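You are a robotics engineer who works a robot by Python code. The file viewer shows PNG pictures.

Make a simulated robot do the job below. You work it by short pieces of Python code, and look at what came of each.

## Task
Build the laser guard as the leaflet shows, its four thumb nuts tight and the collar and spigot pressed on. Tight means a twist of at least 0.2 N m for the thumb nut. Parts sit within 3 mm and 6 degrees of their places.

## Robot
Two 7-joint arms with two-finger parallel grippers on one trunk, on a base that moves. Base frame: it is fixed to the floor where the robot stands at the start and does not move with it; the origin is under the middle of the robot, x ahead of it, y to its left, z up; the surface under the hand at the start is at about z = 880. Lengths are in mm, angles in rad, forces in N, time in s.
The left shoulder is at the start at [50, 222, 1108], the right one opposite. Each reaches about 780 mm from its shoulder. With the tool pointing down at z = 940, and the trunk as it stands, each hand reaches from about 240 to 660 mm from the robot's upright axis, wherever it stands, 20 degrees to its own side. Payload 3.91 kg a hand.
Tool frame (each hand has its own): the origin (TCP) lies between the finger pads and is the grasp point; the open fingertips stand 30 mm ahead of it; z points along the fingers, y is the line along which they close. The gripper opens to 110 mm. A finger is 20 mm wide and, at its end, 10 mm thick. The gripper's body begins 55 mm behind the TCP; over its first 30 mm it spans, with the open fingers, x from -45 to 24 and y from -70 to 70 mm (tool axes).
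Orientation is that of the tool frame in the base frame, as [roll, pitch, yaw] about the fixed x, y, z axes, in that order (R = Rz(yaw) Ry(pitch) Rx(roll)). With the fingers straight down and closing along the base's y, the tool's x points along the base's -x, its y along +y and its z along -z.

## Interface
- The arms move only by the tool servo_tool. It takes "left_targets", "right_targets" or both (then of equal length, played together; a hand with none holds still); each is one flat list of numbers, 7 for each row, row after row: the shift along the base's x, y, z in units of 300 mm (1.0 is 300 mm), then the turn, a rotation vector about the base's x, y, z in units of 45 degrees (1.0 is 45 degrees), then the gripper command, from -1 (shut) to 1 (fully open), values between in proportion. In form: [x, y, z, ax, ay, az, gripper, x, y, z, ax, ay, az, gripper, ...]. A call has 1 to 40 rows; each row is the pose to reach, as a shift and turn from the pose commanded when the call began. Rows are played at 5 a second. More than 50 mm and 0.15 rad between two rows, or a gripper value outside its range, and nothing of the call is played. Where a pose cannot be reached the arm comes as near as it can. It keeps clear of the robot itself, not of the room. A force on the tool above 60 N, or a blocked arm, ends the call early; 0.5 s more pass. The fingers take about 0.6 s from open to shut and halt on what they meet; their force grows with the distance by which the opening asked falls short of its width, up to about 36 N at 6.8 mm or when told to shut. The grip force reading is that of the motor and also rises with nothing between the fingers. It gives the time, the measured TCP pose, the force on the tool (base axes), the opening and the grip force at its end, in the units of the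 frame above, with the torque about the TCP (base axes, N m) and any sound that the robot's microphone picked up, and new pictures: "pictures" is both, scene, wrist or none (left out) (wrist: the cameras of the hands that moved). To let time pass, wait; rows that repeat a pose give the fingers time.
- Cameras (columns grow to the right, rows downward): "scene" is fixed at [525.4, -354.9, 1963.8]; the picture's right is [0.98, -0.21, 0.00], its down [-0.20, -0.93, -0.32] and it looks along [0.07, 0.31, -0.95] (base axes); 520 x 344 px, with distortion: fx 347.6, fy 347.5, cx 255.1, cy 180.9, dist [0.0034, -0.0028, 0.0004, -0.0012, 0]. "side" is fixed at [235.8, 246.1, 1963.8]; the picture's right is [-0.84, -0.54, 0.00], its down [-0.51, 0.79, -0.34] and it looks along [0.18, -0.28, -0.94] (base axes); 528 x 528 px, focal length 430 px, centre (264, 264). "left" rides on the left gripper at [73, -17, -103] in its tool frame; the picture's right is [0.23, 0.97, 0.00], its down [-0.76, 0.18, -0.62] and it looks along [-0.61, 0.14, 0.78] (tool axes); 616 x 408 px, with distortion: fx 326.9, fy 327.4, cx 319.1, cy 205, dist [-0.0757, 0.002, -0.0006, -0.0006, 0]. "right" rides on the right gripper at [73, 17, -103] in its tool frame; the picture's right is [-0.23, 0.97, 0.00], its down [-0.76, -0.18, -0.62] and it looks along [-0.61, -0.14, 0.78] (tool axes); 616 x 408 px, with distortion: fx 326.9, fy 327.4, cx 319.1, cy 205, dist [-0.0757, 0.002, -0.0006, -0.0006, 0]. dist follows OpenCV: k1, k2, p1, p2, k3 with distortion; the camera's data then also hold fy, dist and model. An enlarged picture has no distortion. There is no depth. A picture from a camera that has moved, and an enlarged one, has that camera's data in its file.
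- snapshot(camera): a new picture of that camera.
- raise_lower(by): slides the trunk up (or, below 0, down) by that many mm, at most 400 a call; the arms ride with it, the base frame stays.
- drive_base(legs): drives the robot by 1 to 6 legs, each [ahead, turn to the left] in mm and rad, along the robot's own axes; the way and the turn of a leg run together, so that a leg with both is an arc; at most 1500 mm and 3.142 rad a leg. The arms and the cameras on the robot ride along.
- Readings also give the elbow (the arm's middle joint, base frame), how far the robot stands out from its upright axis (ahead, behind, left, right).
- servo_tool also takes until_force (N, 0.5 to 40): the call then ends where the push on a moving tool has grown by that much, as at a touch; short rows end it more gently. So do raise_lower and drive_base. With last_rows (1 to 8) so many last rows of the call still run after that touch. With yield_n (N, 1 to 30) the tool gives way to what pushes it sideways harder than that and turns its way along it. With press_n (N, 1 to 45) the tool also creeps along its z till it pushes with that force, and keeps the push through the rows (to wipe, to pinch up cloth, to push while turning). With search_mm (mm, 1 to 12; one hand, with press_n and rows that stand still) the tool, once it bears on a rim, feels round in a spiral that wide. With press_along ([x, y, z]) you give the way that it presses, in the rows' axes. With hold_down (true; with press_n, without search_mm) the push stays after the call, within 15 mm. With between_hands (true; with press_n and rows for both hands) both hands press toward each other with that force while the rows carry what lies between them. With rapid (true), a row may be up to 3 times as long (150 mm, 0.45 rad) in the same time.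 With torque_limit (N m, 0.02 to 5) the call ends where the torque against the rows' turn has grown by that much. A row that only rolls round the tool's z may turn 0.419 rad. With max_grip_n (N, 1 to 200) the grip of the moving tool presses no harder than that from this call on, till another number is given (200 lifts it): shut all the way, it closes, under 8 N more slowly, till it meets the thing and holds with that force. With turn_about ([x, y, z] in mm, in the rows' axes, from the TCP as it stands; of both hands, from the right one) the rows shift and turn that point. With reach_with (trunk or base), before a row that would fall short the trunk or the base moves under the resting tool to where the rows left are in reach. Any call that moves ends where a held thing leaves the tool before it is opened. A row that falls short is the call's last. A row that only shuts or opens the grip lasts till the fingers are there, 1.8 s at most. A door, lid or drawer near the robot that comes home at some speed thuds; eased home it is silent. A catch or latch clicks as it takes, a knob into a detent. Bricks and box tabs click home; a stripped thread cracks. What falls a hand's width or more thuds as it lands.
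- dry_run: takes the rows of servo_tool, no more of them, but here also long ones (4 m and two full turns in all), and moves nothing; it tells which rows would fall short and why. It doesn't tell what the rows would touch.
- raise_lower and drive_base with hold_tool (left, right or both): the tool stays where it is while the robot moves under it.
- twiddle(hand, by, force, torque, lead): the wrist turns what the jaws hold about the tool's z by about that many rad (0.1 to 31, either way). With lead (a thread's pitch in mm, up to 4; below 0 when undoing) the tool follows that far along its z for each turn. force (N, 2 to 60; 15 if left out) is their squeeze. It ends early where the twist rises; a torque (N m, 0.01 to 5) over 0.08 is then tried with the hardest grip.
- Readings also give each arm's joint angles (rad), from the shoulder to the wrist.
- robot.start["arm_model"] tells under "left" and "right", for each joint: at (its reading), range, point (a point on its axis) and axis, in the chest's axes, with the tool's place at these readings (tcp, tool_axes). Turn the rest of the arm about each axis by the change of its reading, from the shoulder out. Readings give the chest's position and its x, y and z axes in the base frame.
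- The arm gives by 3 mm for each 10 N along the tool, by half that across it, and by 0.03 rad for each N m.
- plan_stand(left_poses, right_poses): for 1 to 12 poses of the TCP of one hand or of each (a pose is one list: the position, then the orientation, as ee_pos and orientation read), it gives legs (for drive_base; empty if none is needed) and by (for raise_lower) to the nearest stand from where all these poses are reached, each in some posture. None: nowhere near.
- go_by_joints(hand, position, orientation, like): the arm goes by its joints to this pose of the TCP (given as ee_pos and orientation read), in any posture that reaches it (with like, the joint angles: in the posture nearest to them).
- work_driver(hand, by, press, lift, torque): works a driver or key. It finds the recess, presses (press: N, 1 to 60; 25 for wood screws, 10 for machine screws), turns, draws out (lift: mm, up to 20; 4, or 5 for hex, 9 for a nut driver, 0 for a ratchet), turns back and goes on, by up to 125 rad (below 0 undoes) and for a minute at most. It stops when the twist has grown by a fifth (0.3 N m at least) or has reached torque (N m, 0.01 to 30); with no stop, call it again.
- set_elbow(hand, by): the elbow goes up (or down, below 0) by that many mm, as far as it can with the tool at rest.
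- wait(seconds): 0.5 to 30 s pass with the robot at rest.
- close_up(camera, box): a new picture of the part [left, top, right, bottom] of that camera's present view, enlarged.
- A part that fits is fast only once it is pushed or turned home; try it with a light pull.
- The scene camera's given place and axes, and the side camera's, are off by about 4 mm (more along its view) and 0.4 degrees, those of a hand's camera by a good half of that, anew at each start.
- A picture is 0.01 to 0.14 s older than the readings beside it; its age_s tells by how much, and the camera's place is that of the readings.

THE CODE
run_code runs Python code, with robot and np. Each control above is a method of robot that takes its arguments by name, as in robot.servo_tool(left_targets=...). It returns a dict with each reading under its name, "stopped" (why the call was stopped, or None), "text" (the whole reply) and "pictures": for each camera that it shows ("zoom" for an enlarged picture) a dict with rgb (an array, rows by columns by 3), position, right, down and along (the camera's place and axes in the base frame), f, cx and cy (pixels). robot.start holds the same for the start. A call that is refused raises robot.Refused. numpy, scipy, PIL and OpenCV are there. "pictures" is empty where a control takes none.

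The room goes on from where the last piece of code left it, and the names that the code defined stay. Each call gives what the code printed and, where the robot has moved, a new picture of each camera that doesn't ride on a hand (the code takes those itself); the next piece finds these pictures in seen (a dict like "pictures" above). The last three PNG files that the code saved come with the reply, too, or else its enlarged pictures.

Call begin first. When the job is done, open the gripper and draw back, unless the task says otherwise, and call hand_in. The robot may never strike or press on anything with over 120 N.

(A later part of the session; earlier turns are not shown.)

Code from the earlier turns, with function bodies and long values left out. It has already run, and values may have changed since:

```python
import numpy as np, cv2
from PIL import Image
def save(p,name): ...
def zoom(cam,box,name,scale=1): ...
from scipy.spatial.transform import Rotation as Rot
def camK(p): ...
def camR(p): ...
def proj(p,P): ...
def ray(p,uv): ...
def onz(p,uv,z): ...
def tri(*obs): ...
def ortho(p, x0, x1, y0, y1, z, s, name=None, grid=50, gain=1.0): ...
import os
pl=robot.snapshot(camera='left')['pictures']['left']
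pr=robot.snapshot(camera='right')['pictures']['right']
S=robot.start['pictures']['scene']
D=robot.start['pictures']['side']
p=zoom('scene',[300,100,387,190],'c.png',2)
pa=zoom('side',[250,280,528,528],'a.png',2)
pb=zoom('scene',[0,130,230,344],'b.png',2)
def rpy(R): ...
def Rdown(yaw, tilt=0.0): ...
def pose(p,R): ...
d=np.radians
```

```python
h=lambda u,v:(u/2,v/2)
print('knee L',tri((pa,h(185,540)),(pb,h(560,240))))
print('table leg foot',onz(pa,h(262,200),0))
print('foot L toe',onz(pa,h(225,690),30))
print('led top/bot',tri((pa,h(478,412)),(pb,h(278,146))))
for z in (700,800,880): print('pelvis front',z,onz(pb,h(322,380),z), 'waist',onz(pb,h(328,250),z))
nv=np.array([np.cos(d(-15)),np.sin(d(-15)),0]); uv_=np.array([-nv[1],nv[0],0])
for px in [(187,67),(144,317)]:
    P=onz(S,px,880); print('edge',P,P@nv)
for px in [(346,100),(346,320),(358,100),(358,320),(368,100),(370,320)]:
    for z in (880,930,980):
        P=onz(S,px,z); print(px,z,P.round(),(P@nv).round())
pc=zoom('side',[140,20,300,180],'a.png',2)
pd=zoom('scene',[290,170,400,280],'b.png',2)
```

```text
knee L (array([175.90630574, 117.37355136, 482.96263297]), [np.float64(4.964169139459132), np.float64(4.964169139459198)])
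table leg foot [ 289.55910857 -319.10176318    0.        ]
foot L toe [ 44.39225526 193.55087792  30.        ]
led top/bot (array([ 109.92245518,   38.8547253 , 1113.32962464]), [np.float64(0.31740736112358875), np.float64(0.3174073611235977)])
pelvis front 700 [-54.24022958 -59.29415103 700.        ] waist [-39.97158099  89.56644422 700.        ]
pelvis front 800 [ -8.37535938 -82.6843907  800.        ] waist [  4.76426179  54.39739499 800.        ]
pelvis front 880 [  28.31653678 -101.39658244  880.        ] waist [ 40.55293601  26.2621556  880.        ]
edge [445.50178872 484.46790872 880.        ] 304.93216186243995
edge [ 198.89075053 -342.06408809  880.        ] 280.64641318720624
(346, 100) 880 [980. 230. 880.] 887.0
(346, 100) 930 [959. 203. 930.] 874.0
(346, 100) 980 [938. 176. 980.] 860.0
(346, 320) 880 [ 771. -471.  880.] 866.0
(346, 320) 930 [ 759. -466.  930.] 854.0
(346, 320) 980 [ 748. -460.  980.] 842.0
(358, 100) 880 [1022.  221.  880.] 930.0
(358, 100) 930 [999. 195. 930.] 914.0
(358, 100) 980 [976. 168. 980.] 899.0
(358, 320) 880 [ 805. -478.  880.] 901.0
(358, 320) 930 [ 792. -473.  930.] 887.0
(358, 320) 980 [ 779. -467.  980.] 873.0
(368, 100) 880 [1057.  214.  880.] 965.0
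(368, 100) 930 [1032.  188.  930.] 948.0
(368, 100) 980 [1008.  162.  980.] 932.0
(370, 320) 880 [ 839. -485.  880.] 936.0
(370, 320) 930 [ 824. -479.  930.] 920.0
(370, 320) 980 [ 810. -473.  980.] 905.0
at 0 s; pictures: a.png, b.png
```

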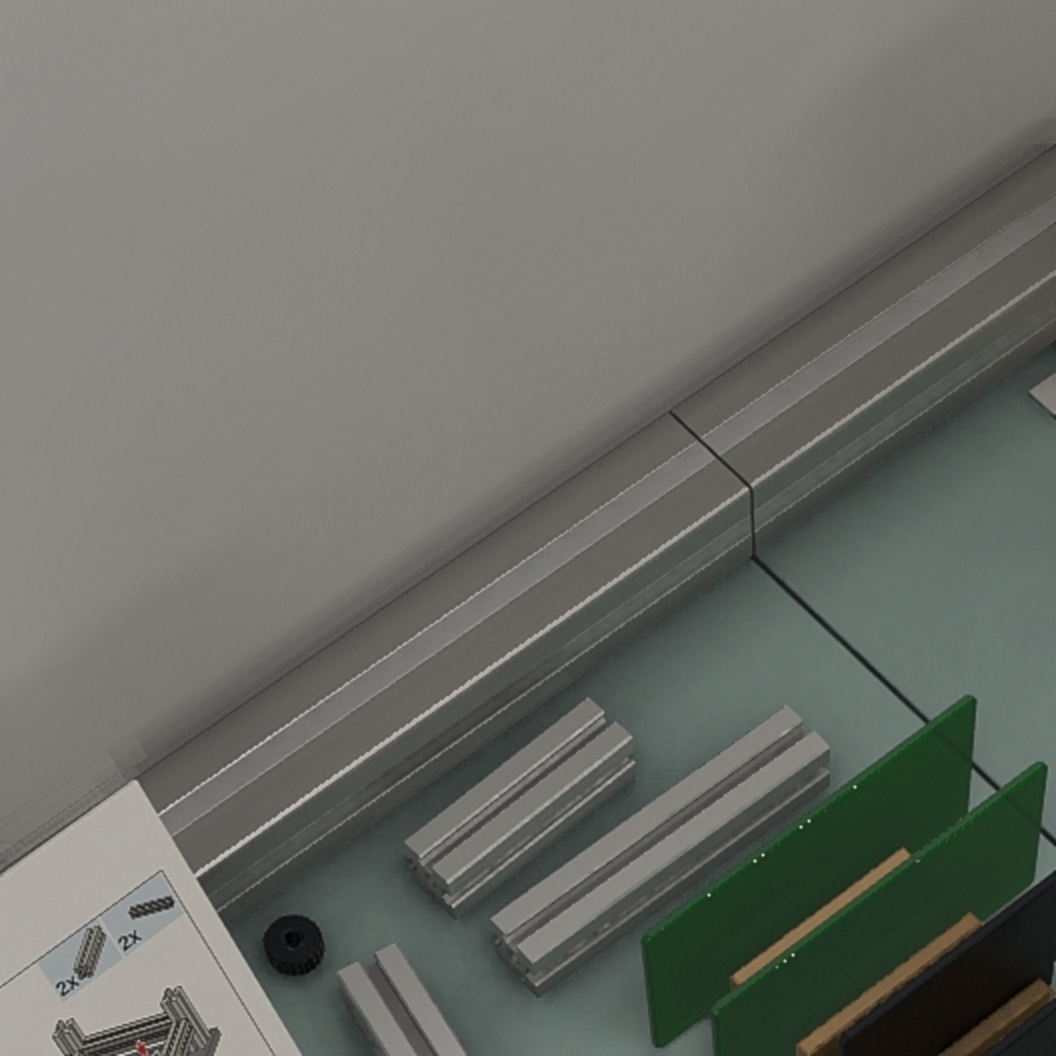

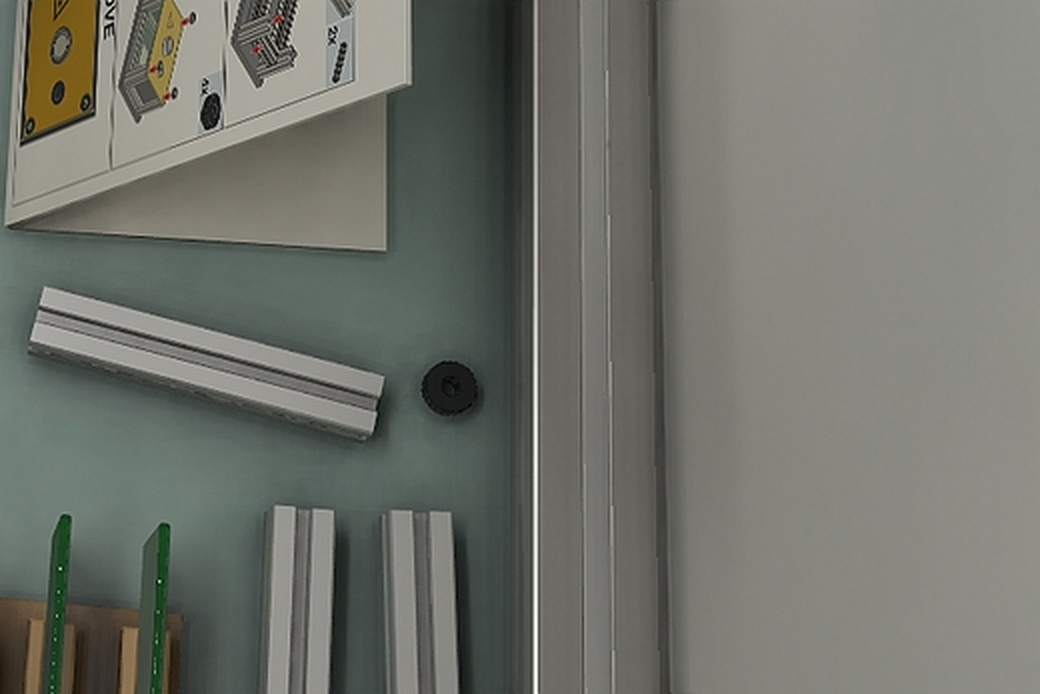

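```python
BA=d(-16.6)
nv=np.array([np.cos(BA),np.sin(BA),0]); uv_=np.array([-nv[1],nv[0],0])
B=lambda P:np.array([P@nv,P@uv_,P[2]]).round(1)
Binv=lambda n,u,z:n*nv+u*uv_+np.array([0,0,z])
P0=onz(pc,h(753,557),880); print('seam bottom',B(P0))
for z in (910,920,930,940): print(z,B(onz(pc,h(751,488),z)),B(onz(pc,h(671,411),z)))
for P in ([863.3,271.5,1149],[758.5,-127.7,1131],[609.2,-89.6,883],[720.6,315,884]): print('leaflet',B(np.array(P)))
print('foot back corner',B(onz(pd,h(386,250),882)))
pe=zoom('scene',[300,100,387,190],'c.png',2)
print('post foot',[B(onz(pe,h(*q),880)) for q in [(428,452),(492,455),(425,405)]])
for z in (970,980,990,1000): print('post top',z,[B(onz(pe,h(*q),z)) for q in [(485,348),(558,350),(481,282),(555,282),(520,316)]])
print('base centre',B(np.array([515,287,880.])))
print('table leg',B(np.array([289.6,-319,0.])))
```

```text
seam bottom [ 861.8 -268.1  880. ]
910 [ 872.3 -276.7  910. ] [ 930.2 -277.3  910. ]
920 [ 865.5 -271.2  920. ] [ 922.9 -271.8  920. ]
930 [ 858.7 -265.7  930. ] [ 915.5 -266.3  930. ]
940 [ 851.9 -260.2  940. ] [ 908.2 -260.8  940. ]
leaflet [ 749.8  506.8 1149. ]
leaflet [ 763.4   94.3 1131. ]
leaflet [609.4  88.2 883. ]
leaflet [600.6 507.7 884. ]
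foot back corner [801.9  91.4 882. ]
post foot [array([824.9, 270.2, 880. ]), array([852.7, 271.1, 880. ]), array([823.3, 292.4, 880. ])]
post top 970 [array([829.1, 279.5, 970. ]), array([858.6, 281.1, 970. ]), array([827.3, 308.9, 970. ]), array([857.5, 311.4, 970. ]), array([843.2, 295. , 970. ])]
post top 980 [array([826.8, 274.8, 980. ]), array([856. , 276.3, 980. ]), array([825. , 303.9, 980. ]), array([854.9, 306.4, 980. ]), array([840.8, 290.1, 980. ])]
post top 990 [array([824.6, 270.1, 990. ]), array([853.5, 271.6, 990. ]), array([822.8, 298.9, 990. ]), array([852.4, 301.3, 990. ]), array([838.4, 285.2, 990. ])]
post top 1000 [array([ 822.3,  265.3, 1000. ]), array([ 850.9,  266.8, 1000. ]), array([ 820.6,  293.9, 1000. ]), array([ 849.8,  296.3, 1000. ]), array([ 836. ,  280.3, 1000. ])]
base centre [411.5 422.2 880. ]
table leg [ 368.7 -223.     0. ]
at 0 s; pictures: c.png
```

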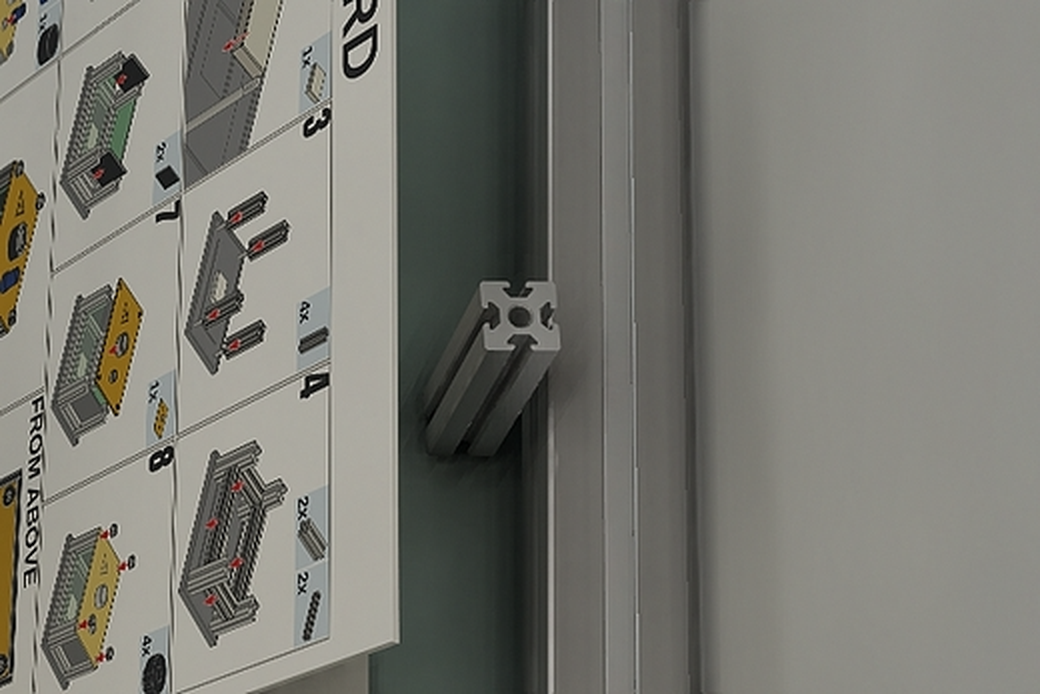

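```python
def orthoB(p,n0,n1,u0,u1,z,s,name=None,grid=50,gain=1.0):
    W=int((u1-u0)*s);H=int((n1-n0)*s)
    uu=u1-np.arange(W)/s; nn=n1-np.arange(H)/s
    N,U=np.meshgrid(nn,uu,indexing='ij')
    P=N.ravel()[:,None]*nv+U.ravel()[:,None]*uv_+np.array([0,0,z])
    uv=proj(p,P).astype(np.float32)
    im=cv2.remap(np.asarray(p['rgb']).astype(np.uint8),uv[:,0].reshape(H,W),uv[:,1].reshape(H,W),cv2.INTER_CUBIC)
    if gain!=1.0: im=(255*(im/255.)**(1/gain)).astype(np.uint8)
    raw=im.copy()
    if grid:
        ov=im.copy()
        for x in np.arange(np.ceil(n0/grid)*grid,n1,grid):
            r=int(round((n1-x)*s)); cv2.line(ov,(0,r),(W,r),(255,0,0),1)
        for y in np.arange(np.ceil(u0/grid)*grid,u1,grid):
            c=int(round((u1-y)*s)); cv2.line(ov,(c,0),(c,H),(255,0,0),1)
        im=cv2.addWeighted(im,0.7,ov,0.3,0)
        for x in np.arange(np.ceil(n0/grid)*grid,n1,grid):
            r=int(round((n1-x)*s)); cv2.putText(im,'%d'%x,(2,r-2),0,0.4,(255,255,0),1)
        for y in np.arange(np.ceil(u0/grid)*grid,u1,grid):
            c=int(round((u1-y)*s)); cv2.putText(im,'%d'%y,(c+2,12),0,0.4,(255,255,0),1)
    if name: Image.fromarray(im).save(name)
    return im
def cu(cam,box): return robot.close_up(camera=cam,box=list(box))['pictures']['zoom']
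p=cu('scene',[140,50,360,340])
orthoB(p,270,940,-320,620,880,1.3,'a.png')
# studs
s1=cu('scene',[175,55,262,150]); d1=cu('side',[80,290,210,440])
save(s1,'b.png'); save(d1,'c.png')
```

```text
at 0 s; pictures: a.png, b.png, c.png
```

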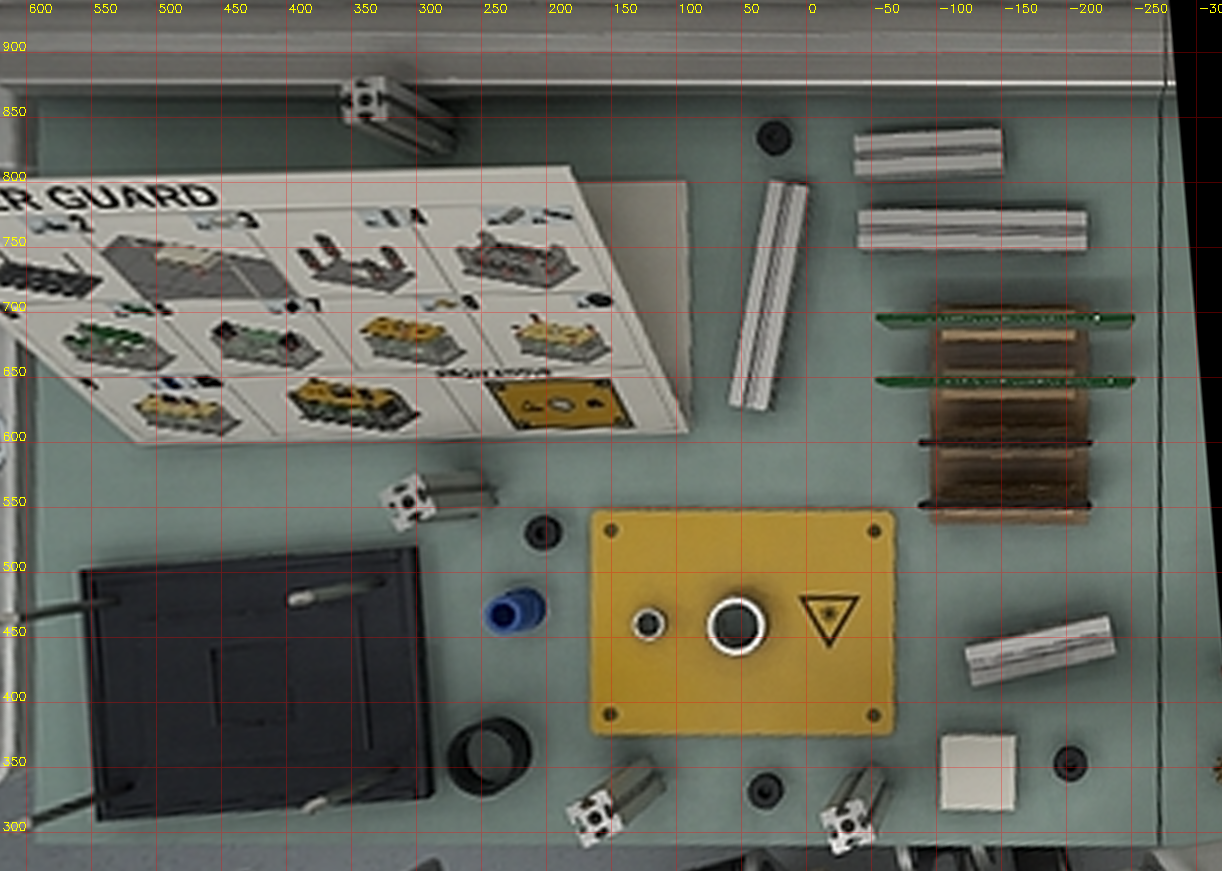

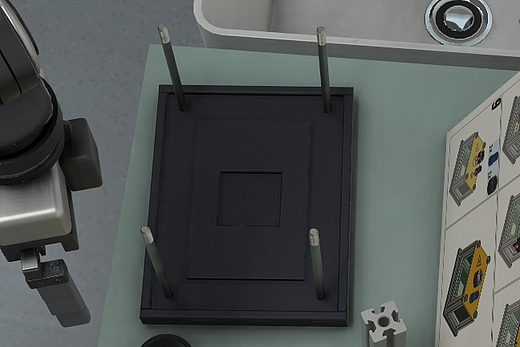

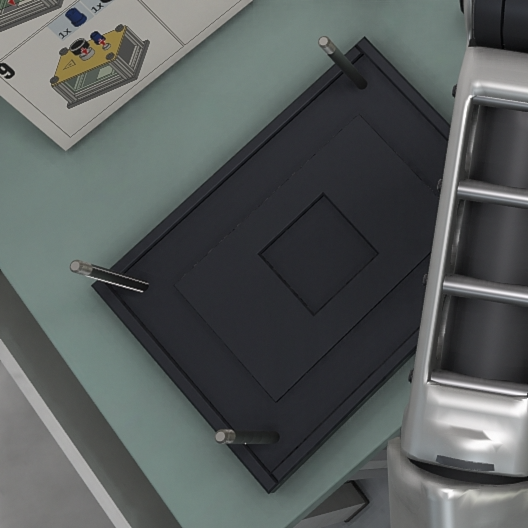

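```python
for nm,a,b in [('FL top',(322,30),(76,266)),('NL top',(162,28),(222,437)),('FR top',(314,232),(323,41)),('FL foot',(327,111),(146,287)),('NL foot',(183,109),(276,438)),('FR foot',(321,297),(362,85)),('pocket FL',(282,172),(259,255)),('pocket FR',(280,226),(323,193)),('pocket NR',(217,225),(378,254)),('pocket NL',(220,171),(315,316)),('corner FL',(353,87),(93,287)),('corner NL',(160,85),(271,492))]:
    X,res=tri((s1,a),(d1,b)); print(nm,X.round(1),B(X),np.round(res,1))
AM=robot.start['arm_model']
def fk(hand,q):
    m=AM[hand]; R=np.eye(3); t=np.zeros(3); pts=[];axs=[]
    for i in range(7):
        a=np.array(m['axis'][i]);a=a/np.linalg.norm(a); p=np.array(m['point'][i])
        pts.append(R@p+t); axs.append(R@a)
        Ri=Rot.from_rotvec(a*(q[i]-m['at'][i])).as_matrix()
        t=R@(p-Ri@p)+t; R=R@Ri
    return R@np.array(m['tcp'])+t, R@np.array(m['tool_axes']).T, np.array(pts), np.array(axs)
for hnd in('left','right'):
    p,R,pts,axs=fk(hnd,robot.start[hnd+'_joint angles']); print(p+robot.start['chest position'],robot.start[hnd+'_ee_pos'])
    print(np.linalg.norm(pts[3]-pts[1]),np.linalg.norm(pts[5]-pts[3]))
    print(fk(hnd,np.zeros(7))[2].round(0))
```

```text
FL top [ 608.8  359.4 1015.8] [ 480.8  518.4 1015.8] [3. 3.]
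NL top [ 470.4  388.9 1018.6] [ 339.7  507.1 1018.6] [2.7 2.7]
FR top [ 565.4  163.7 1016.6] [ 495.   318.4 1016.6] [1.7 1.7]
FL foot [607.  359.  892.5] [479.1 517.4 892.5] [3. 3.]
NL foot [469.7 388.4 895.8] [339.2 506.4 895.8] [2.6 2.6]
FR foot [564.6 163.8 892.6] [494.3 318.3 892.6] [1.6 1.6]
pocket FL [552.4 299.3 896.3] [443.9 444.6 896.3] [2. 2.]
pocket FR [540.1 241.2 898.5] [448.7 385.5 898.5] [1.9 1.9]
pocket NR [482.4 254.3 899.1] [389.6 381.5 899.1] [1.7 1.7]
pocket NL [494.3 311.  898.8] [384.9 439.3 898.8] [2.1 2.1]
corner FL [636.8 378.3 895.7] [502.2 544.5 895.7] [3.2 3.2]
corner NL [451.5 416.4 900.5] [313.8 528.1 900.5] [3.2 3.2]
[ 385.5402042   122.32844392 1168.31458881] [385.4, 120.5, 1169.0]
298.28050426941115 288.7143556056393
[[  50.  158.    0.]
 [  50.  222.    0.]
 [  50.  222.  -89.]
 [  70.  222. -298.]
 [  50.  222. -390.]
 [  50.  222. -586.]
 [  50.  222. -641.]]
[ 300.8778489  -160.84627027 1153.79319578] [300.8, -161.8, 1154.2]
298.23737329495947 288.69019968700144
[[  50. -158.    0.]
 [  50. -222.    0.]
 [  50. -222.  -89.]
 [  70. -222. -298.]
 [  50. -222. -390.]
 [  50. -222. -586.]
 [  50. -222. -641.]]
at 0 s; pictures: none, as the robot has not moved
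```

```python
ST={'r':robot.start}
G={'left':1.0,'right':1.0}
def upd(r):
    if 'left_ee_pos' in r: ST['r']=r
    return r
def cur(hand):
    r=ST['r']; return np.array(r[hand+'_ee_pos'],float), Rot.from_euler('xyz',r[hand+'_orientation']).as_matrix()
def gval(mm): return float(np.clip(mm/55.-1,-1,1))
def mkrows(dp,rv,g,step=40.,astep=0.12,g0=None,hold=0):
    n=int(max(1,np.ceil(np.linalg.norm(dp)/step),np.ceil(np.linalg.norm(rv)/astep)))
    rows=[]
    for i in range(1,n+1):
        s=i/n; rows.append(list(dp*s/300.)+list(rv*s/(np.pi/4))+[g])
    rows+= [rows[-1]]*hold
    return rows
flat=lambda rows:[float(v) for r in rows for v in r]
def brief(hand,r=None):
    r=r or ST['r']; p,R=np.array(r[hand+'_ee_pos']),Rot.from_euler('xyz',r[hand+'_orientation']).as_matrix()
    yaw=np.degrees(np.arctan2(-R[1,0],-R[0,0])-BA); tilt=np.degrees(np.arccos(-R[2,2]))
    print(hand,'B',B(p),'yawB %.2f tilt %.2f'%(yaw,tilt),'F',r[hand+'_ft_force'],'T',r[hand+'_ft_torque'],'open',r[hand+'_opening'],'gf',r[hand+'_gripper_force'],'stop:',r.get('stopped'))
KNOWN=('clock','left_','right_','trunk travel','robot x','stands out','chest')
def extra(r):
    t=[l for l in r['text'].split('\n') if l.strip() and not l.startswith(KNOWN)]
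    if t: print('   >>',' | '.join(t))
def rel(hand,dp=(0,0,0),rv=(0,0,0),g=None,step=40.,astep=0.12,hold=0,quiet=False,**kw):
    if g is not None: G[hand]=g
    dp=np.array(dp,float); rv=np.array(rv,float)
    n=int(max(1,np.ceil(np.linalg.norm(dp)/step),np.ceil(np.linalg.norm(rv)/astep)))
    k=int(np.ceil((n+hold)/40.))
    for j in range(k):
        r=upd(robot.servo_tool(**{hand+'_targets':flat(mkrows(dp/k,rv/k,G[hand],step,astep,hold=hold if j==k-1 else 0)[:40])},**kw))
        extra(r)
        if r['stopped']: break
    if not quiet: brief(hand)
    return r
def delta(hand,p,R):
    p0,R0=cur(hand)
    return (np.zeros(3) if p is None else np.array(p,float)-p0), (np.zeros(3) if R is None else Rot.from_matrix(R@R0.T).as_rotvec())
def goto(hand,p=None,R=None,g=None,fix=0,quiet=False,**kw):
    dp,rv=delta(hand,p,R)
    r=rel(hand,dp,rv,g,quiet=True,**kw)
    for i in range(fix):
        if r['stopped']: break
        dp,rv=delta(hand,p,R)
        if np.linalg.norm(dp)<0.35 and np.linalg.norm(rv)<0.003: break
        if np.linalg.norm(dp)>8 or np.linalg.norm(rv)>0.06: print('large residual',dp,rv); break
        r=rel(hand,dp,rv,None,quiet=True,hold=1)
    if not quiet: brief(hand)
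    return r
def dry(hand,*wps):
    p0,R0=cur(hand); rows=[]
    for p,R in wps:
        dp,rv=delta(hand,p,R); rows.append(list(dp/300)+list(rv/(np.pi/4))+[G[hand]])
    return robot.dry_run(**{hand+'_targets':flat(rows)})['text']
def RB(yawdeg,tiltdeg=0): return Rdown(BA+d(yawdeg),d(tiltdeg))
r=upd(robot.raise_lower(by=100)); print(r['text'])
for i in range(4):
    r=upd(robot.wait(seconds=0.5)); print(r['right_ee_pos'],r['right_orientation'],r['right_ft_force'],r['robot x, y, heading'])
print(r['text'])
```

```text
clock: 1.8
left_ee_pos: [385.8, 122.1, 1267.8]
left_orientation: [3.142, 0.0, -3.139]
left_ft_force: [0.3, -1.0, 0.4]
left_ft_torque: [0.03, 0.0, -0.01]
left_opening: 110.2
left_gripper_force: 0.0
left_joint angles: [2.217, 0.564, -1.574, 1.63, -0.988, 1.862, -1.986]
left_elbow: [257.2, 365.4, 1362.5]
right_ee_pos: [301.1, -161.2, 1253.0]
right_orientation: [-3.139, 0.001, 3.14]
right_ft_force: [0.1, -0.1, -0.2]
right_ft_torque: [0.02, 0.0, 0.0]
right_opening: 110.1
right_gripper_force: 0.0
right_joint angles: [2.005, 0.757, -1.185, 1.998, -0.942, 2.012, -1.689]
right_elbow: [254.1, -410.4, 1309.0]
trunk travel left (down, up): [-450.0, 32.0]
robot x, y, heading: [0.7, -0.9, 0.004]
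stands out: [430.0, 293.0, 425.0, 481.0]
chest position: [-1.1, 0.1, 1205.8]
chest axes: [[1.0, 0.0, -0.0002], [0.0, 1.0, 0.0], [0.0002, 0.0, 1.0]]
[301.7, -161.9, 1253.6] [-3.139, 0.001, 3.14] [-0.1, -0.2, -0.8] [0.7, -0.9, 0.004]
[301.7, -161.8, 1253.6] [-3.139, 0.001, 3.14] [0.1, 0.1, 0.1] [0.7, -0.9, 0.004]
[301.7, -161.8, 1253.6] [-3.139, 0.001, 3.14] [0.4, 0.5, 0.7] [0.7, -0.9, 0.004]
[301.7, -161.8, 1253.6] [-3.139, 0.001, 3.14] [1.0, -0.7, -0.4] [0.7, -0.9, 0.004]
clock: 3.8
left_ee_pos: [385.1, 121.6, 1268.6]
left_orientation: [3.142, 0.0, -3.139]
left_ft_force: [0.4, -0.3, -0.6]
left_mean force: [0.04, 0.19, -0.2]
left_ft_torque: [0.0, -0.01, 0.03]
left_opening: 110.2
left_gripper_force: 0.1
left_joint angles: [2.218, 0.564, -1.574, 1.628, -0.988, 1.862, -1.986]
left_elbow: [257.2, 365.4, 1362.5]
right_ee_pos: [301.7, -161.8, 1253.6]
right_orientation: [-3.139, 0.001, 3.14]
right_ft_force: [1.0, -0.7, -0.4]
right_mean force: [-0.22, -0.27, 0.09]
right_ft_torque: [-0.03, -0.02, 0.03]
right_opening: 110.1
right_gripper_force: 0.2
right_joint angles: [2.007, 0.757, -1.185, 1.998, -0.941, 2.014, -1.689]
right_elbow: [253.6, -415.7, 1311.4]
trunk travel left (down, up): [-450.0, 32.0]
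robot x, y, heading: [0.7, -0.9, 0.004]
stands out: [430.0, 293.0, 424.0, 481.0]
chest position: [-1.3, 0.1, 1205.8]
chest axes: [[1.0, 0.0, 0.0], [0.0, 1.0, 0.0], [0.0, 0.0, 1.0]]
at 4 s; pictures: scene, side
```

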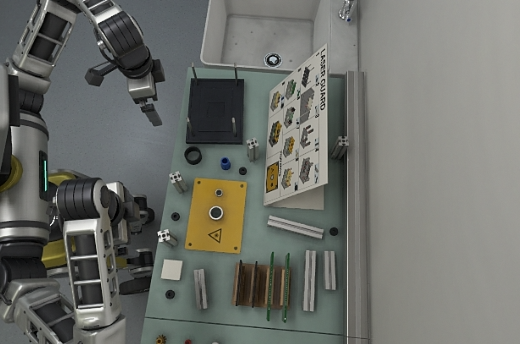

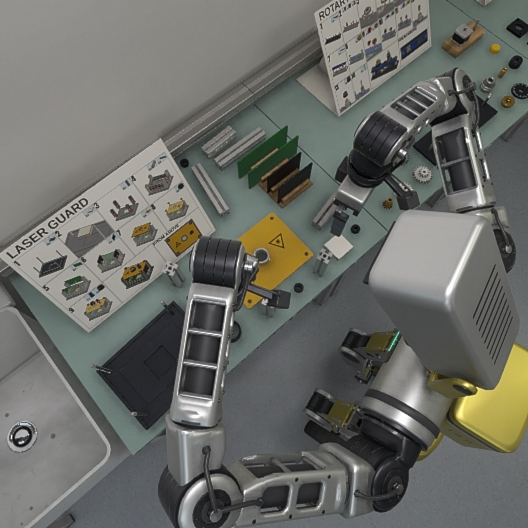

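```python
print(dry('left',([330,330,1250],RB(20))))
goto('left',[330,330,1250],RB(20))
print(dry('right',(Binv(440,30,1070),RB(16))))
goto('right',Binv(440,30,1070),RB(16),fix=1)
def snap(c): return robot.snapshot(camera=c)['pictures'][c]
p=snap('right'); save(p,'a.png')
def zoomat(cam,P,half=60,p=None):
    p=p or snap(cam); u,v=proj(p,P)[0]
    Hh,W=p['rgb'].shape[:2]
    hw=half; hh=half*Hh/W
    u=np.clip(u,hw,W-hw); v=np.clip(v,hh,Hh-hh)
    return cu(cam,[float(u-hw),float(v-hh),float(u+hw),float(v+hh)])
z=zoomat('right',Binv(390,-52,884),52,p); save(z,'b.png')
z=zoomat('right',Binv(465,-18,884),52,p); save(z,'c.png')
print({k:v for k,v in z.items() if k!='rgb'}); print({k:v for k,v in p.items() if k!='rgb'})
```

```text
every row is in reach
   >> left joints allow a turn about the tool's z of: [0.524, -5.411]
left B [ 221.9  410.2 1249.7] yawB 20.13 tilt 0.19 F [-0.5, 0.0, 0.6] T [0.04, 0.02, 0.03] open 110.2 gf 0.0 stop: None
every row is in reach
   >> right joints allow a turn about the tool's z of: [5.236, -1.047]
   >> right joints allow a turn about the tool's z of: [5.236, -1.047]
right B [ 440.6   29.7 1069.6] yawB 16.05 tilt 0.16 F [-1.2, 0.2, 0.0] T [0.0, 0.04, -0.04] open 110.1 gf 0.0 stop: None
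{'position': array([ 357.7,  -79.1, 1171.9]), 'right': array([2.359e-01, 9.718e-01, 3.000e-04]), 'down': array([ 0.7607, -0.1849,  0.6223]), 'along': array([ 0.6048, -0.1465, -0.7828]), 'f': 1861.3, 'cx': 634.8, 'cy': 880.8, 'age_s': 0.122}
{'position': array([ 357.7,  -79.1, 1171.9]), 'right': array([2.359e-01, 9.718e-01, 3.000e-04]), 'down': array([ 0.7607, -0.1849,  0.6223]), 'along': array([ 0.6048, -0.1465, -0.7828]), 'f': 326.9, 'cx': 319.1, 'cy': 205.0, 'fy': 327.4, 'dist': array([-0.0757,  0.002 , -0.0006, -0.0006,  0.    ]), 'model': 'radial', 'age_s': 0.122}
at 8 s; pictures: scene, side, a.png, b.png, c.png
```

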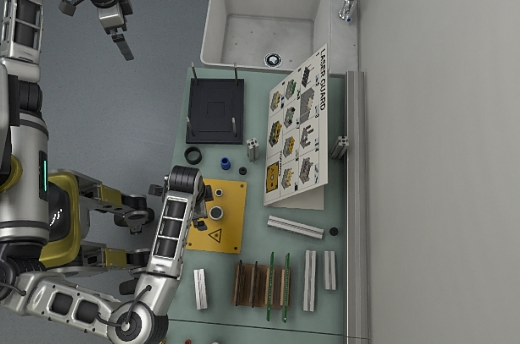

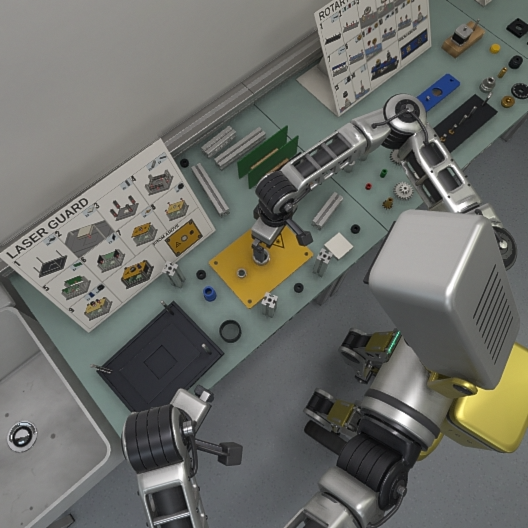

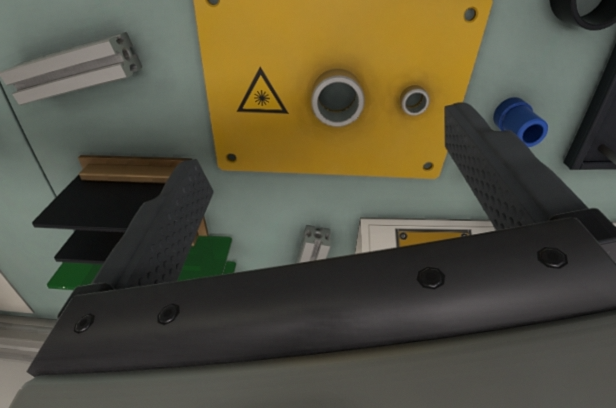

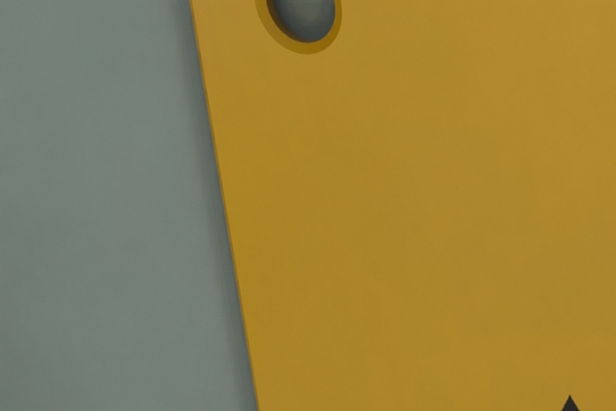

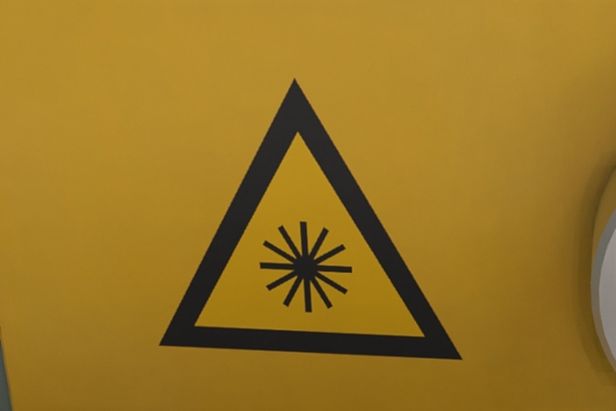

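```python
def tri_corners(z,P0,zz=884,s=10,half=40):
    im=orthoB(z,P0[0]-half,P0[0]+half,P0[1]-half,P0[1]+half,zz,s,grid=0).astype(float)
    rch=im[...,0]; ok=im.sum(2)>0
    yel=(im[...,0]-im[...,2]>50)
    if yel.sum()<1000: return None
    ylev=np.median(rch[yel]); thr=(ylev+35)/2
    m=((rch<thr)&ok).astype(np.uint8)
    cs,_=cv2.findContours(m,cv2.RETR_LIST,cv2.CHAIN_APPROX_NONE)
    best=None
    for c in cs:
        A=cv2.contourArea(c)
        if not(650*s*s<A<1250*s*s): continue
        At,T=cv2.minEnclosingTriangle(c.astype(np.float32))
        if A/At>0.95: best=(c[:,0,:].astype(float),T[:,0,:])
    if best is None: return None
    c,T=best; lines=[]
    for i in range(3):
        a,b=T[i],T[(i+1)%3]; L=np.linalg.norm(b-a); t=(b-a)/L; nn=np.array([-t[1],t[0]])
        sel=(abs((c-a)@nn)<6)&((c-a)@t>0.1*L)&((c-a)@t<0.9*L)
        q=c[sel]; mu=q.mean(0); v=np.linalg.svd(q-mu)[2][1]; lines.append((v,v@mu))
    out=[]
    for i in range(3):
        (v1,c1),(v2,c2)=lines[i],lines[(i+1)%3]
        x=np.linalg.solve(np.array([v1,v2]),[c1,c2])
        out.append([P0[0]+half-x[1]/s,P0[1]+half-x[0]/s])
    out=np.array(out); i0=np.argmin(out[:,0]); rest=[i for i in range(3) if i!=i0]; rest.sort(key=lambda i:out[i,1])
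    out=out[[i0]+rest]
    return out, proj(z,[Binv(a,b,zz) for a,b in out])
print(tri_corners(z,(465,-18)))
CAL={'right':[], 'left':[]}
def calview(hand):
    p=snap(hand); u,v=proj(p,Binv(465,-18,884))[0]
    if not(20<u<596 and 20<v<300): print('out of view',u,v); return
    dist=np.linalg.norm(p['position']-Binv(465,-18,884))
    z=zoomat(hand,Binv(465,-18,884),max(52,327*65/dist),p)
    t=tri_corners(z,(465,-18))
    if t is None: print('no triangle',u,v); return
    z2={k:v for k,v in z.items() if k!='rgb'}
    CAL[hand].append((z2,t[1],cur(hand)))
    print(round(u),round(v),t[0].mean(0).round(2))
calview('right')
def viewpose(yaw,tilt,z,offx,offy):
    # TCP so that the triangle lies at (offx,offy) in horizontal tool axes from the point under the tool axis
    R=RB(yaw,tilt); T=Binv(465,-18,884); L=(z-884)/-R[2,2]
    return T-R[:,2]*L+RB(yaw)[:,0]*(-offx)+RB(yaw)[:,1]*(-offy),R
plan=[(16,0,1060,40,0),(50,0,1060,0,-60),(50,15,1100,30,60),(0,20,1050,0,0),(-30,0,1120,60,60),(-60,0,1050,-30,0),(-90,0,1060,40,-70),(-90,20,1100,20,70),(-120,0,1060,0,0),(-150,0,1100,50,50),(-180,0,1050,10,-30),(-210,0,1080,30,0)]
print(dry('right',*[viewpose(*a) for a in plan[:6]]))
for a in plan: print(a,B(viewpose(*a)[0]))
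```

```text
(array([[445.94014414, -19.57735718],
       [487.91674072, -43.86988075],
       [487.89085812,   4.8719835 ]]), array([[294.08696126,  78.83711227],
       [158.52385544, 344.71082424],
       [462.21926712, 359.47391742]]))
263 88 [473.93 -19.57]
every row is in reach
(16, 0, 1060, 40, 0) [ 503.5   -7.  1060. ]
(50, 0, 1060, 0, -60) [ 419.    20.6 1060. ]
(50, 15, 1100, 30, 60) [ 493.   -77.9 1100. ]
(0, 20, 1050, 0, 0) [ 404.6  -18.  1050. ]
(-30, 0, 1120, 60, 60) [ 487. -100. 1120.]
(-60, 0, 1050, -30, 0) [ 450.    8. 1050.]
(-90, 0, 1060, 40, -70) [ 535.  -58. 1060.]
(-90, 20, 1100, 20, 70) [ 395.    40.6 1100. ]
(-120, 0, 1060, 0, 0) [ 465.  -18. 1060.]
(-150, 0, 1100, 50, 50) [3.967e+02 3.000e-01 1.100e+03]
(-180, 0, 1050, 10, -30) [ 455.  -48. 1050.]
(-210, 0, 1080, 30, 0) [ 439.   -3. 1080.]
at 8 s; pictures: scene, side, 048_zoom.png
```

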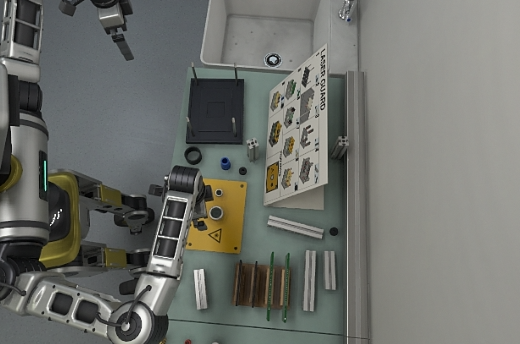

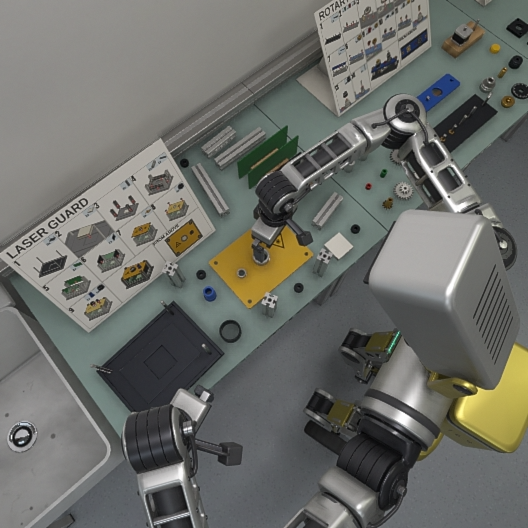

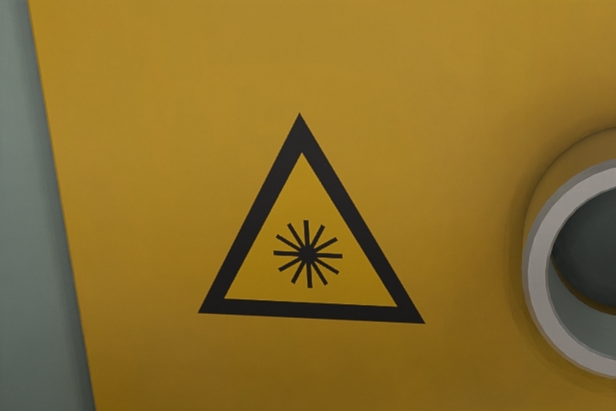

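```python
KNOWN=KNOWN+('right joints allow','left joints allow','at ')
for a in plan:
    r=goto('right',*viewpose(*a),quiet=True)
    if r['stopped']: print(r['text']); break
    upd(robot.wait(seconds=0.5))
    calview('right')
brief('right')
Image.new('RGB',(8,8)).save('a.png')
```

```text
out of view 306.30976070084336 15.54686417222706
250 83 [473.37 -17.87]
out of view 378.5418114018984 3.436971928405825
318 65 [473.36 -17.84]
out of view 372.0674674061258 -38.482603844071804
328 101 [473.88 -16.14]
222 39 [470.69 -16.2 ]
out of view 393.3470342831032 9.761249150749421
321 63 [472.81 -17.  ]
out of view 364.50374783915214 -21.27056143763994
281 61 [472.99 -16.94]
out of view 310.1473851054681 19.03359567259278
right B [ 438.2   -2.6 1080.1] yawB 150.02 tilt 0.19 F [0.0, 0.6, -0.1] T [-0.01, 0.02, 0.0] open 110.1 gf 0.0 stop: None
at 31 s; pictures: scene, side, a.png
```

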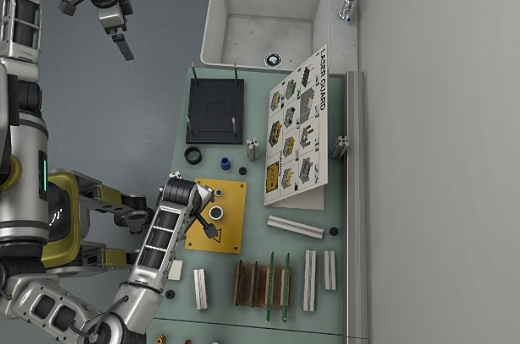

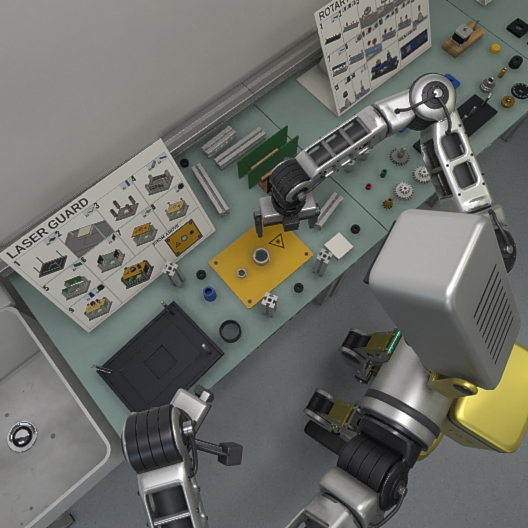

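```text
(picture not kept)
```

```python
def viewpose(yaw,tilt,z,offx,offy):
    R=RB(yaw,tilt); T=Binv(473,-17,884); L=(z-884)/-R[2,2]
    return T-R[:,2]*L+RB(yaw)[:,0]*(-offx)+RB(yaw)[:,1]*(-offy),R
plan=[(-210,0,1080,-60,0),(-180,0,1060,-50,70),(-180,0,960,0,0),(-150,0,960,-10,10),(-150,0,1120,-60,-70),(-120,0,1060,-60,60),(-90,0,1060,-40,-60),(-90,0,955,-10,0),(-60,0,955,0,0),(-60,15,1120,-70,0),(-30,0,1060,-50,-70),(0,0,1060,-60,70),(0,0,955,-20,0),(30,0,955,-10,0),(30,0,1100,-60,-80),(50,15,1060,-50,40),(16,0,1060,-80,0)]
for a in plan:
    P,R=viewpose(*a)
    if cur('right')[0][2]<1040 and a[2]>1040: rel('right',(0,0,90),quiet=True)
    if cur('right')[0][2]>1040 and a[2]<1040: goto('right',P+[0,0,90],R,quiet=True)
    r=goto('right',P,R,quiet=True)
    if r['stopped']: print(r['text']); break
    upd(robot.wait(seconds=0.5))
    calview('right')
brief('right')
from scipy.optimize import least_squares
def corr_cam(p,x):
    # x: camera shift (camera axes, mm) and turn (camera axes, rad)
    Rc=camR(p); q=dict(p); q['position']=np.asarray(p['position'])+Rc.T@x[:3]
    Rn=Rot.from_rotvec(x[3:6]).as_matrix()@Rc
    q['right'],q['down'],q['along']=Rn
    return q
def calib(hand):
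    V=CAL[hand]
    P0=np.array([Binv(446,-17,884),Binv(488,-41,884),Binv(488,7,884)])
    def res(x):
        out=[]
        for i,(z,uvs,ps) in enumerate(V):
            e=x[15+6*i:21+6*i]
            q=corr_cam(z,x[:6]+e)
            out+=list(((proj(q,x[6:15].reshape(3,3))-uvs)/0.6).ravel())+list(e[:3]/0.45)+list(e[3:]/0.001)
        out+=list(x[:3]/3)+list(x[3:6]/0.005)
        return np.array(out)
    x0=np.r_[np.zeros(6),P0.ravel(),np.zeros(6*len(V))]
    s=least_squares(res,x0,x_scale='jac'); x=s.x
    cov=np.linalg.inv(s.jac.T@s.jac)
    print('HE',x[:3].round(2),np.degrees(x[3:6]).round(3),'sd',np.sqrt(np.diag(cov))[:3].round(2),np.degrees(np.sqrt(np.diag(cov))[3:6]).round(3),'chi2',2*s.cost,len(s.fun)-len(x))
    print([B(P) for P in x[6:15].reshape(3,3)],np.sqrt(np.diag(cov))[6:9].round(2))
    E=x[15:].reshape(-1,6); print('pose err rms',E[:,:3].std(0).round(2),E[:,3:].std(0).round(4))
    return x[:6]
HE={'right':calib('right'),'left':np.zeros(6)}
Image.new('RGB',(8,8)).save('a.png')
```

```text
338 124 [471.5  -15.32]
413 108 [472.56 -18.22]
323 122 [472.15 -17.71]
340 135 [472.03 -17.78]
271 124 [471.6  -16.49]
392 122 [474.14 -17.19]
260 127 [471.5  -16.92]
309 138 [473.47 -18.05]
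308 115 [473.32 -18.61]
327 103 [473.22 -18.16]
251 129 [473.09 -19.63]
408 107 [474.66 -16.43]
320 136 [473.62 -17.01]
324 118 [474.29 -18.  ]
258 123 [471.42 -17.92]
378 93 [473.46 -16.59]
338 140 [474.78 -17.05]
right B [ 397.2  -39.9 1060.8] yawB 15.82 tilt 0.35 F [0.8, -0.2, 0.3] T [0.01, -0.01, 0.0] open 110.1 gf 0.0 stop: None
HE [-0.2  -0.42  3.58] [-0.038 -0.075 -0.045] sd [0.37 0.81 1.04] [0.079 0.085 0.107] chi2 105.61770074152385 135
[array([445.4, -17.3, 886.3]), array([486.7, -41.1, 886.3]), array([486.6,   6.7, 886.3])] [0.13 0.13 1.21]
pose err rms [0.43 0.5  0.25] [0.0008 0.0005 0.0002]
at 67 s; pictures: scene, side, a.png
```

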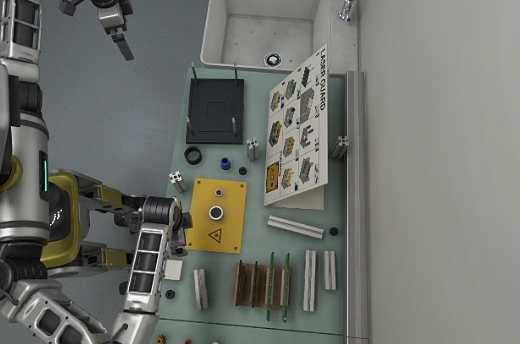

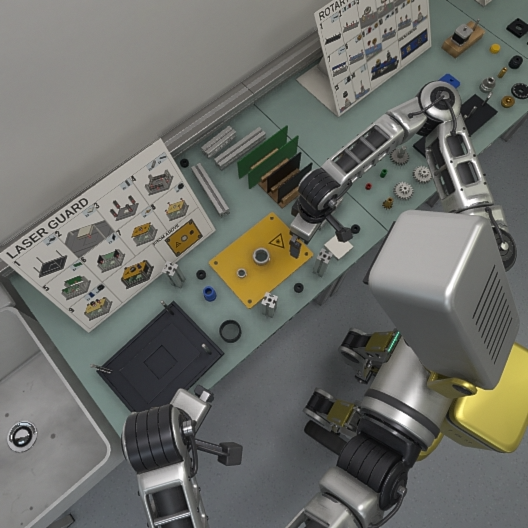

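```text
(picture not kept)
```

```python
def touch(hand,dz=-25,f=3,step=2.,**kw):
    r=rel(hand,(0,0,dz),step=step,until_force=f,quiet=True,**kw)
    r=upd(robot.wait(seconds=0.5)); brief(hand); print('  mean F',r[hand+'_mean force'])
    return r
goto('right',Binv(512,20,1000),RB(0),g=-1)
goto('right',Binv(512,20,925),RB(0),fix=1)
touch('right',-18)
rel('right',(0,0,12))
goto('right',Binv(580,20,922),RB(0),fix=1)
touch('right',-18)
rel('right',(0,0,120))
```

```text
right B [510.   21.5 999. ] yawB 0.01 tilt 0.18 F [0.3, 0.1, 0.2] T [-0.01, 0.03, 0.01] open 0.0 gf 28.1 stop: None
right B [512.3  17.1 925.7] yawB 0.12 tilt 0.19 F [-0.3, 0.0, 0.0] T [-0.01, 0.03, -0.01] open 0.0 gf 28.2 stop: None
   >> stopped in row 7 (right hand): the force on the tool changed by as much as was asked; the commanded pose now lies on the row's line, as far along as the tool got
right B [512.8  17.8 915.2] yawB -0.11 tilt 0.18 F [0.0, 0.3, 0.2] T [0.0, 0.02, 0.03] open 0.0 gf 28.4 stop: None
  mean F [0.06, 0.0, 0.41]
right B [511.7  17.  928.5] yawB -0.11 tilt 0.18 F [0.2, -0.2, -0.3] T [0.01, -0.03, -0.01] open 0.0 gf 27.6 stop: None
right B [580.5  19.1 923. ] yawB 0.01 tilt 0.64 F [0.3, 0.7, 0.1] T [0.01, 0.01, -0.01] open 0.0 gf 27.8 stop: None
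   >> stopped in row 8 (right hand): the force on the tool changed by as much as was asked; the commanded pose now lies on the row's line, as far along as the tool got
right B [580.5  18.8 910.8] yawB -0.11 tilt 0.63 F [0.5, 0.5, 1.3] T [0.03, 0.01, 0.01] open 0.0 gf 28.0 stop: None
  mean F [-0.37, 0.56, 0.29]
right B [ 580.9   19.8 1029.6] yawB 0.12 tilt 0.70 F [-0.1, -0.3, 0.4] T [0.04, -0.01, 0.0] open 0.0 gf 28.6 stop: None
at 78 s; pictures: scene, side
```

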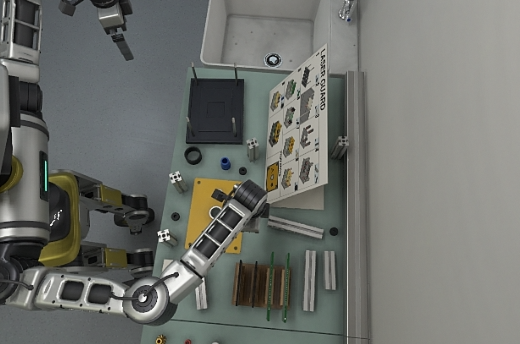

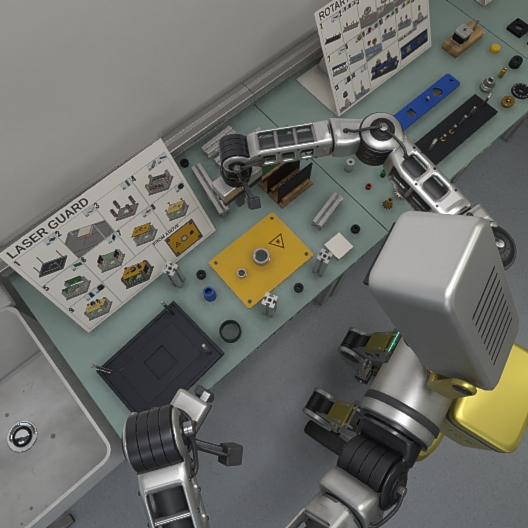

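```python
def calib(hand,zl=884.5):
    V=CAL[hand]
    P0=np.array([Binv(446,-17,884),Binv(488,-41,884),Binv(488,7,884)])
    def res(x):
        out=[]
        for i,(z,uvs,ps) in enumerate(V):
            e=x[15+6*i:21+6*i]
            q=corr_cam(z,x[:6]+e)
            out+=list(((proj(q,x[6:15].reshape(3,3))-uvs)/0.6).ravel())+list(e[:3]/0.45)+list(e[3:]/0.001)
        out+=list(x[:3]/3)+list(x[3:6]/0.005)+list((x[[8,11,14]]-zl)/0.5)
        return np.array(out)
    x0=np.r_[np.zeros(6),P0.ravel(),np.zeros(6*len(V))]
    s=least_squares(res,x0,x_scale='jac'); x=s.x
    cov=np.linalg.inv(s.jac.T@s.jac)
    print('HE',x[:3].round(2),np.degrees(x[3:6]).round(3),'sd',np.sqrt(np.diag(cov))[:3].round(2),np.degrees(np.sqrt(np.diag(cov))[3:6]).round(3),'chi2',2*s.cost,len(s.fun)-len(x))
    print([B(P) for P in x[6:15].reshape(3,3)])
    return x[:6]
HE['right']=calib('right')
def snap(c):
    p=robot.snapshot(camera=c)['pictures'][c]
    return corr_cam(p,HE[c]) if c in HE else p
def cu(c,box):
    p=robot.close_up(camera=c,box=[float(b) for b in box])['pictures']['zoom']
    return corr_cam(p,HE[c]) if c in HE else p
def settle(t=0.5): return upd(robot.wait(seconds=t))
def goto(hand,p=None,R=None,g=None,fix=0,quiet=False,**kw):
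    dp,rv=delta(hand,p,R)
    r=rel(hand,dp,rv,g,quiet=True,**kw)
    for i in range(fix):
        if r['stopped']: break
        settle()
        dp,rv=delta(hand,p,R)
        if np.linalg.norm(dp)<0.7 and np.linalg.norm(rv)<0.004: break
        if np.linalg.norm(dp)>8 or np.linalg.norm(rv)>0.06: print('large residual',dp,rv); break
        r=rel(hand,dp,rv,None,quiet=True,hold=1)
    if fix and not r['stopped']: settle()
    if not quiet: brief(hand,dict(ST['r'],stopped=r['stopped']))
    return r
def wview(hand,n,u,z,half,s,name=None,grid=10,gain=1.0,hu=None,p=None):
    # enlarged, rectified view of a square on the plane z
    hu=hu or half
    p=p or snap(hand)
    q=proj(p,[Binv(n+a,u+b,z) for a in(-half,half) for b in(-hu,hu)])
    Hh,W=p['rgb'].shape[:2]
    lo=np.clip(q.min(0)-4,0,[W-10,Hh-10]); hi=np.clip(q.max(0)+4,lo+10,[W,Hh])
    zz=cu(hand,[lo[0],lo[1],hi[0],hi[1]])
    im=orthoB(zz,n-half,n+half,u-hu,u+hu,z,s,name,grid,gain)
    return zz,im
goto('right',Binv(345,-140,1040),RB(0),g=1,fix=1)
p=snap('right'); save(p,'a.png')
z1,_=wview('right',345,-132,890,45,8,'b.png')
save(z1,'c.png')
```

```text
HE [-0.22 -1.41  4.86] [-0.06  -0.087 -0.02 ] sd [0.37 0.42 0.53] [0.078 0.085 0.106] chi2 107.67047721098554 138
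[array([445.4, -17.3, 884.6]), array([486.7, -41.1, 884.6]), array([486.6,   6.7, 884.6])]
right B [ 344.5 -139.3 1039.5] yawB 0.18 tilt 0.39 F [-0.3, -1.0, -1.0] T [0.02, 0.0, -0.03] open 109.5 gf 0.0 stop: None
at 82 s; pictures: scene, side, a.png, b.png, c.png
```

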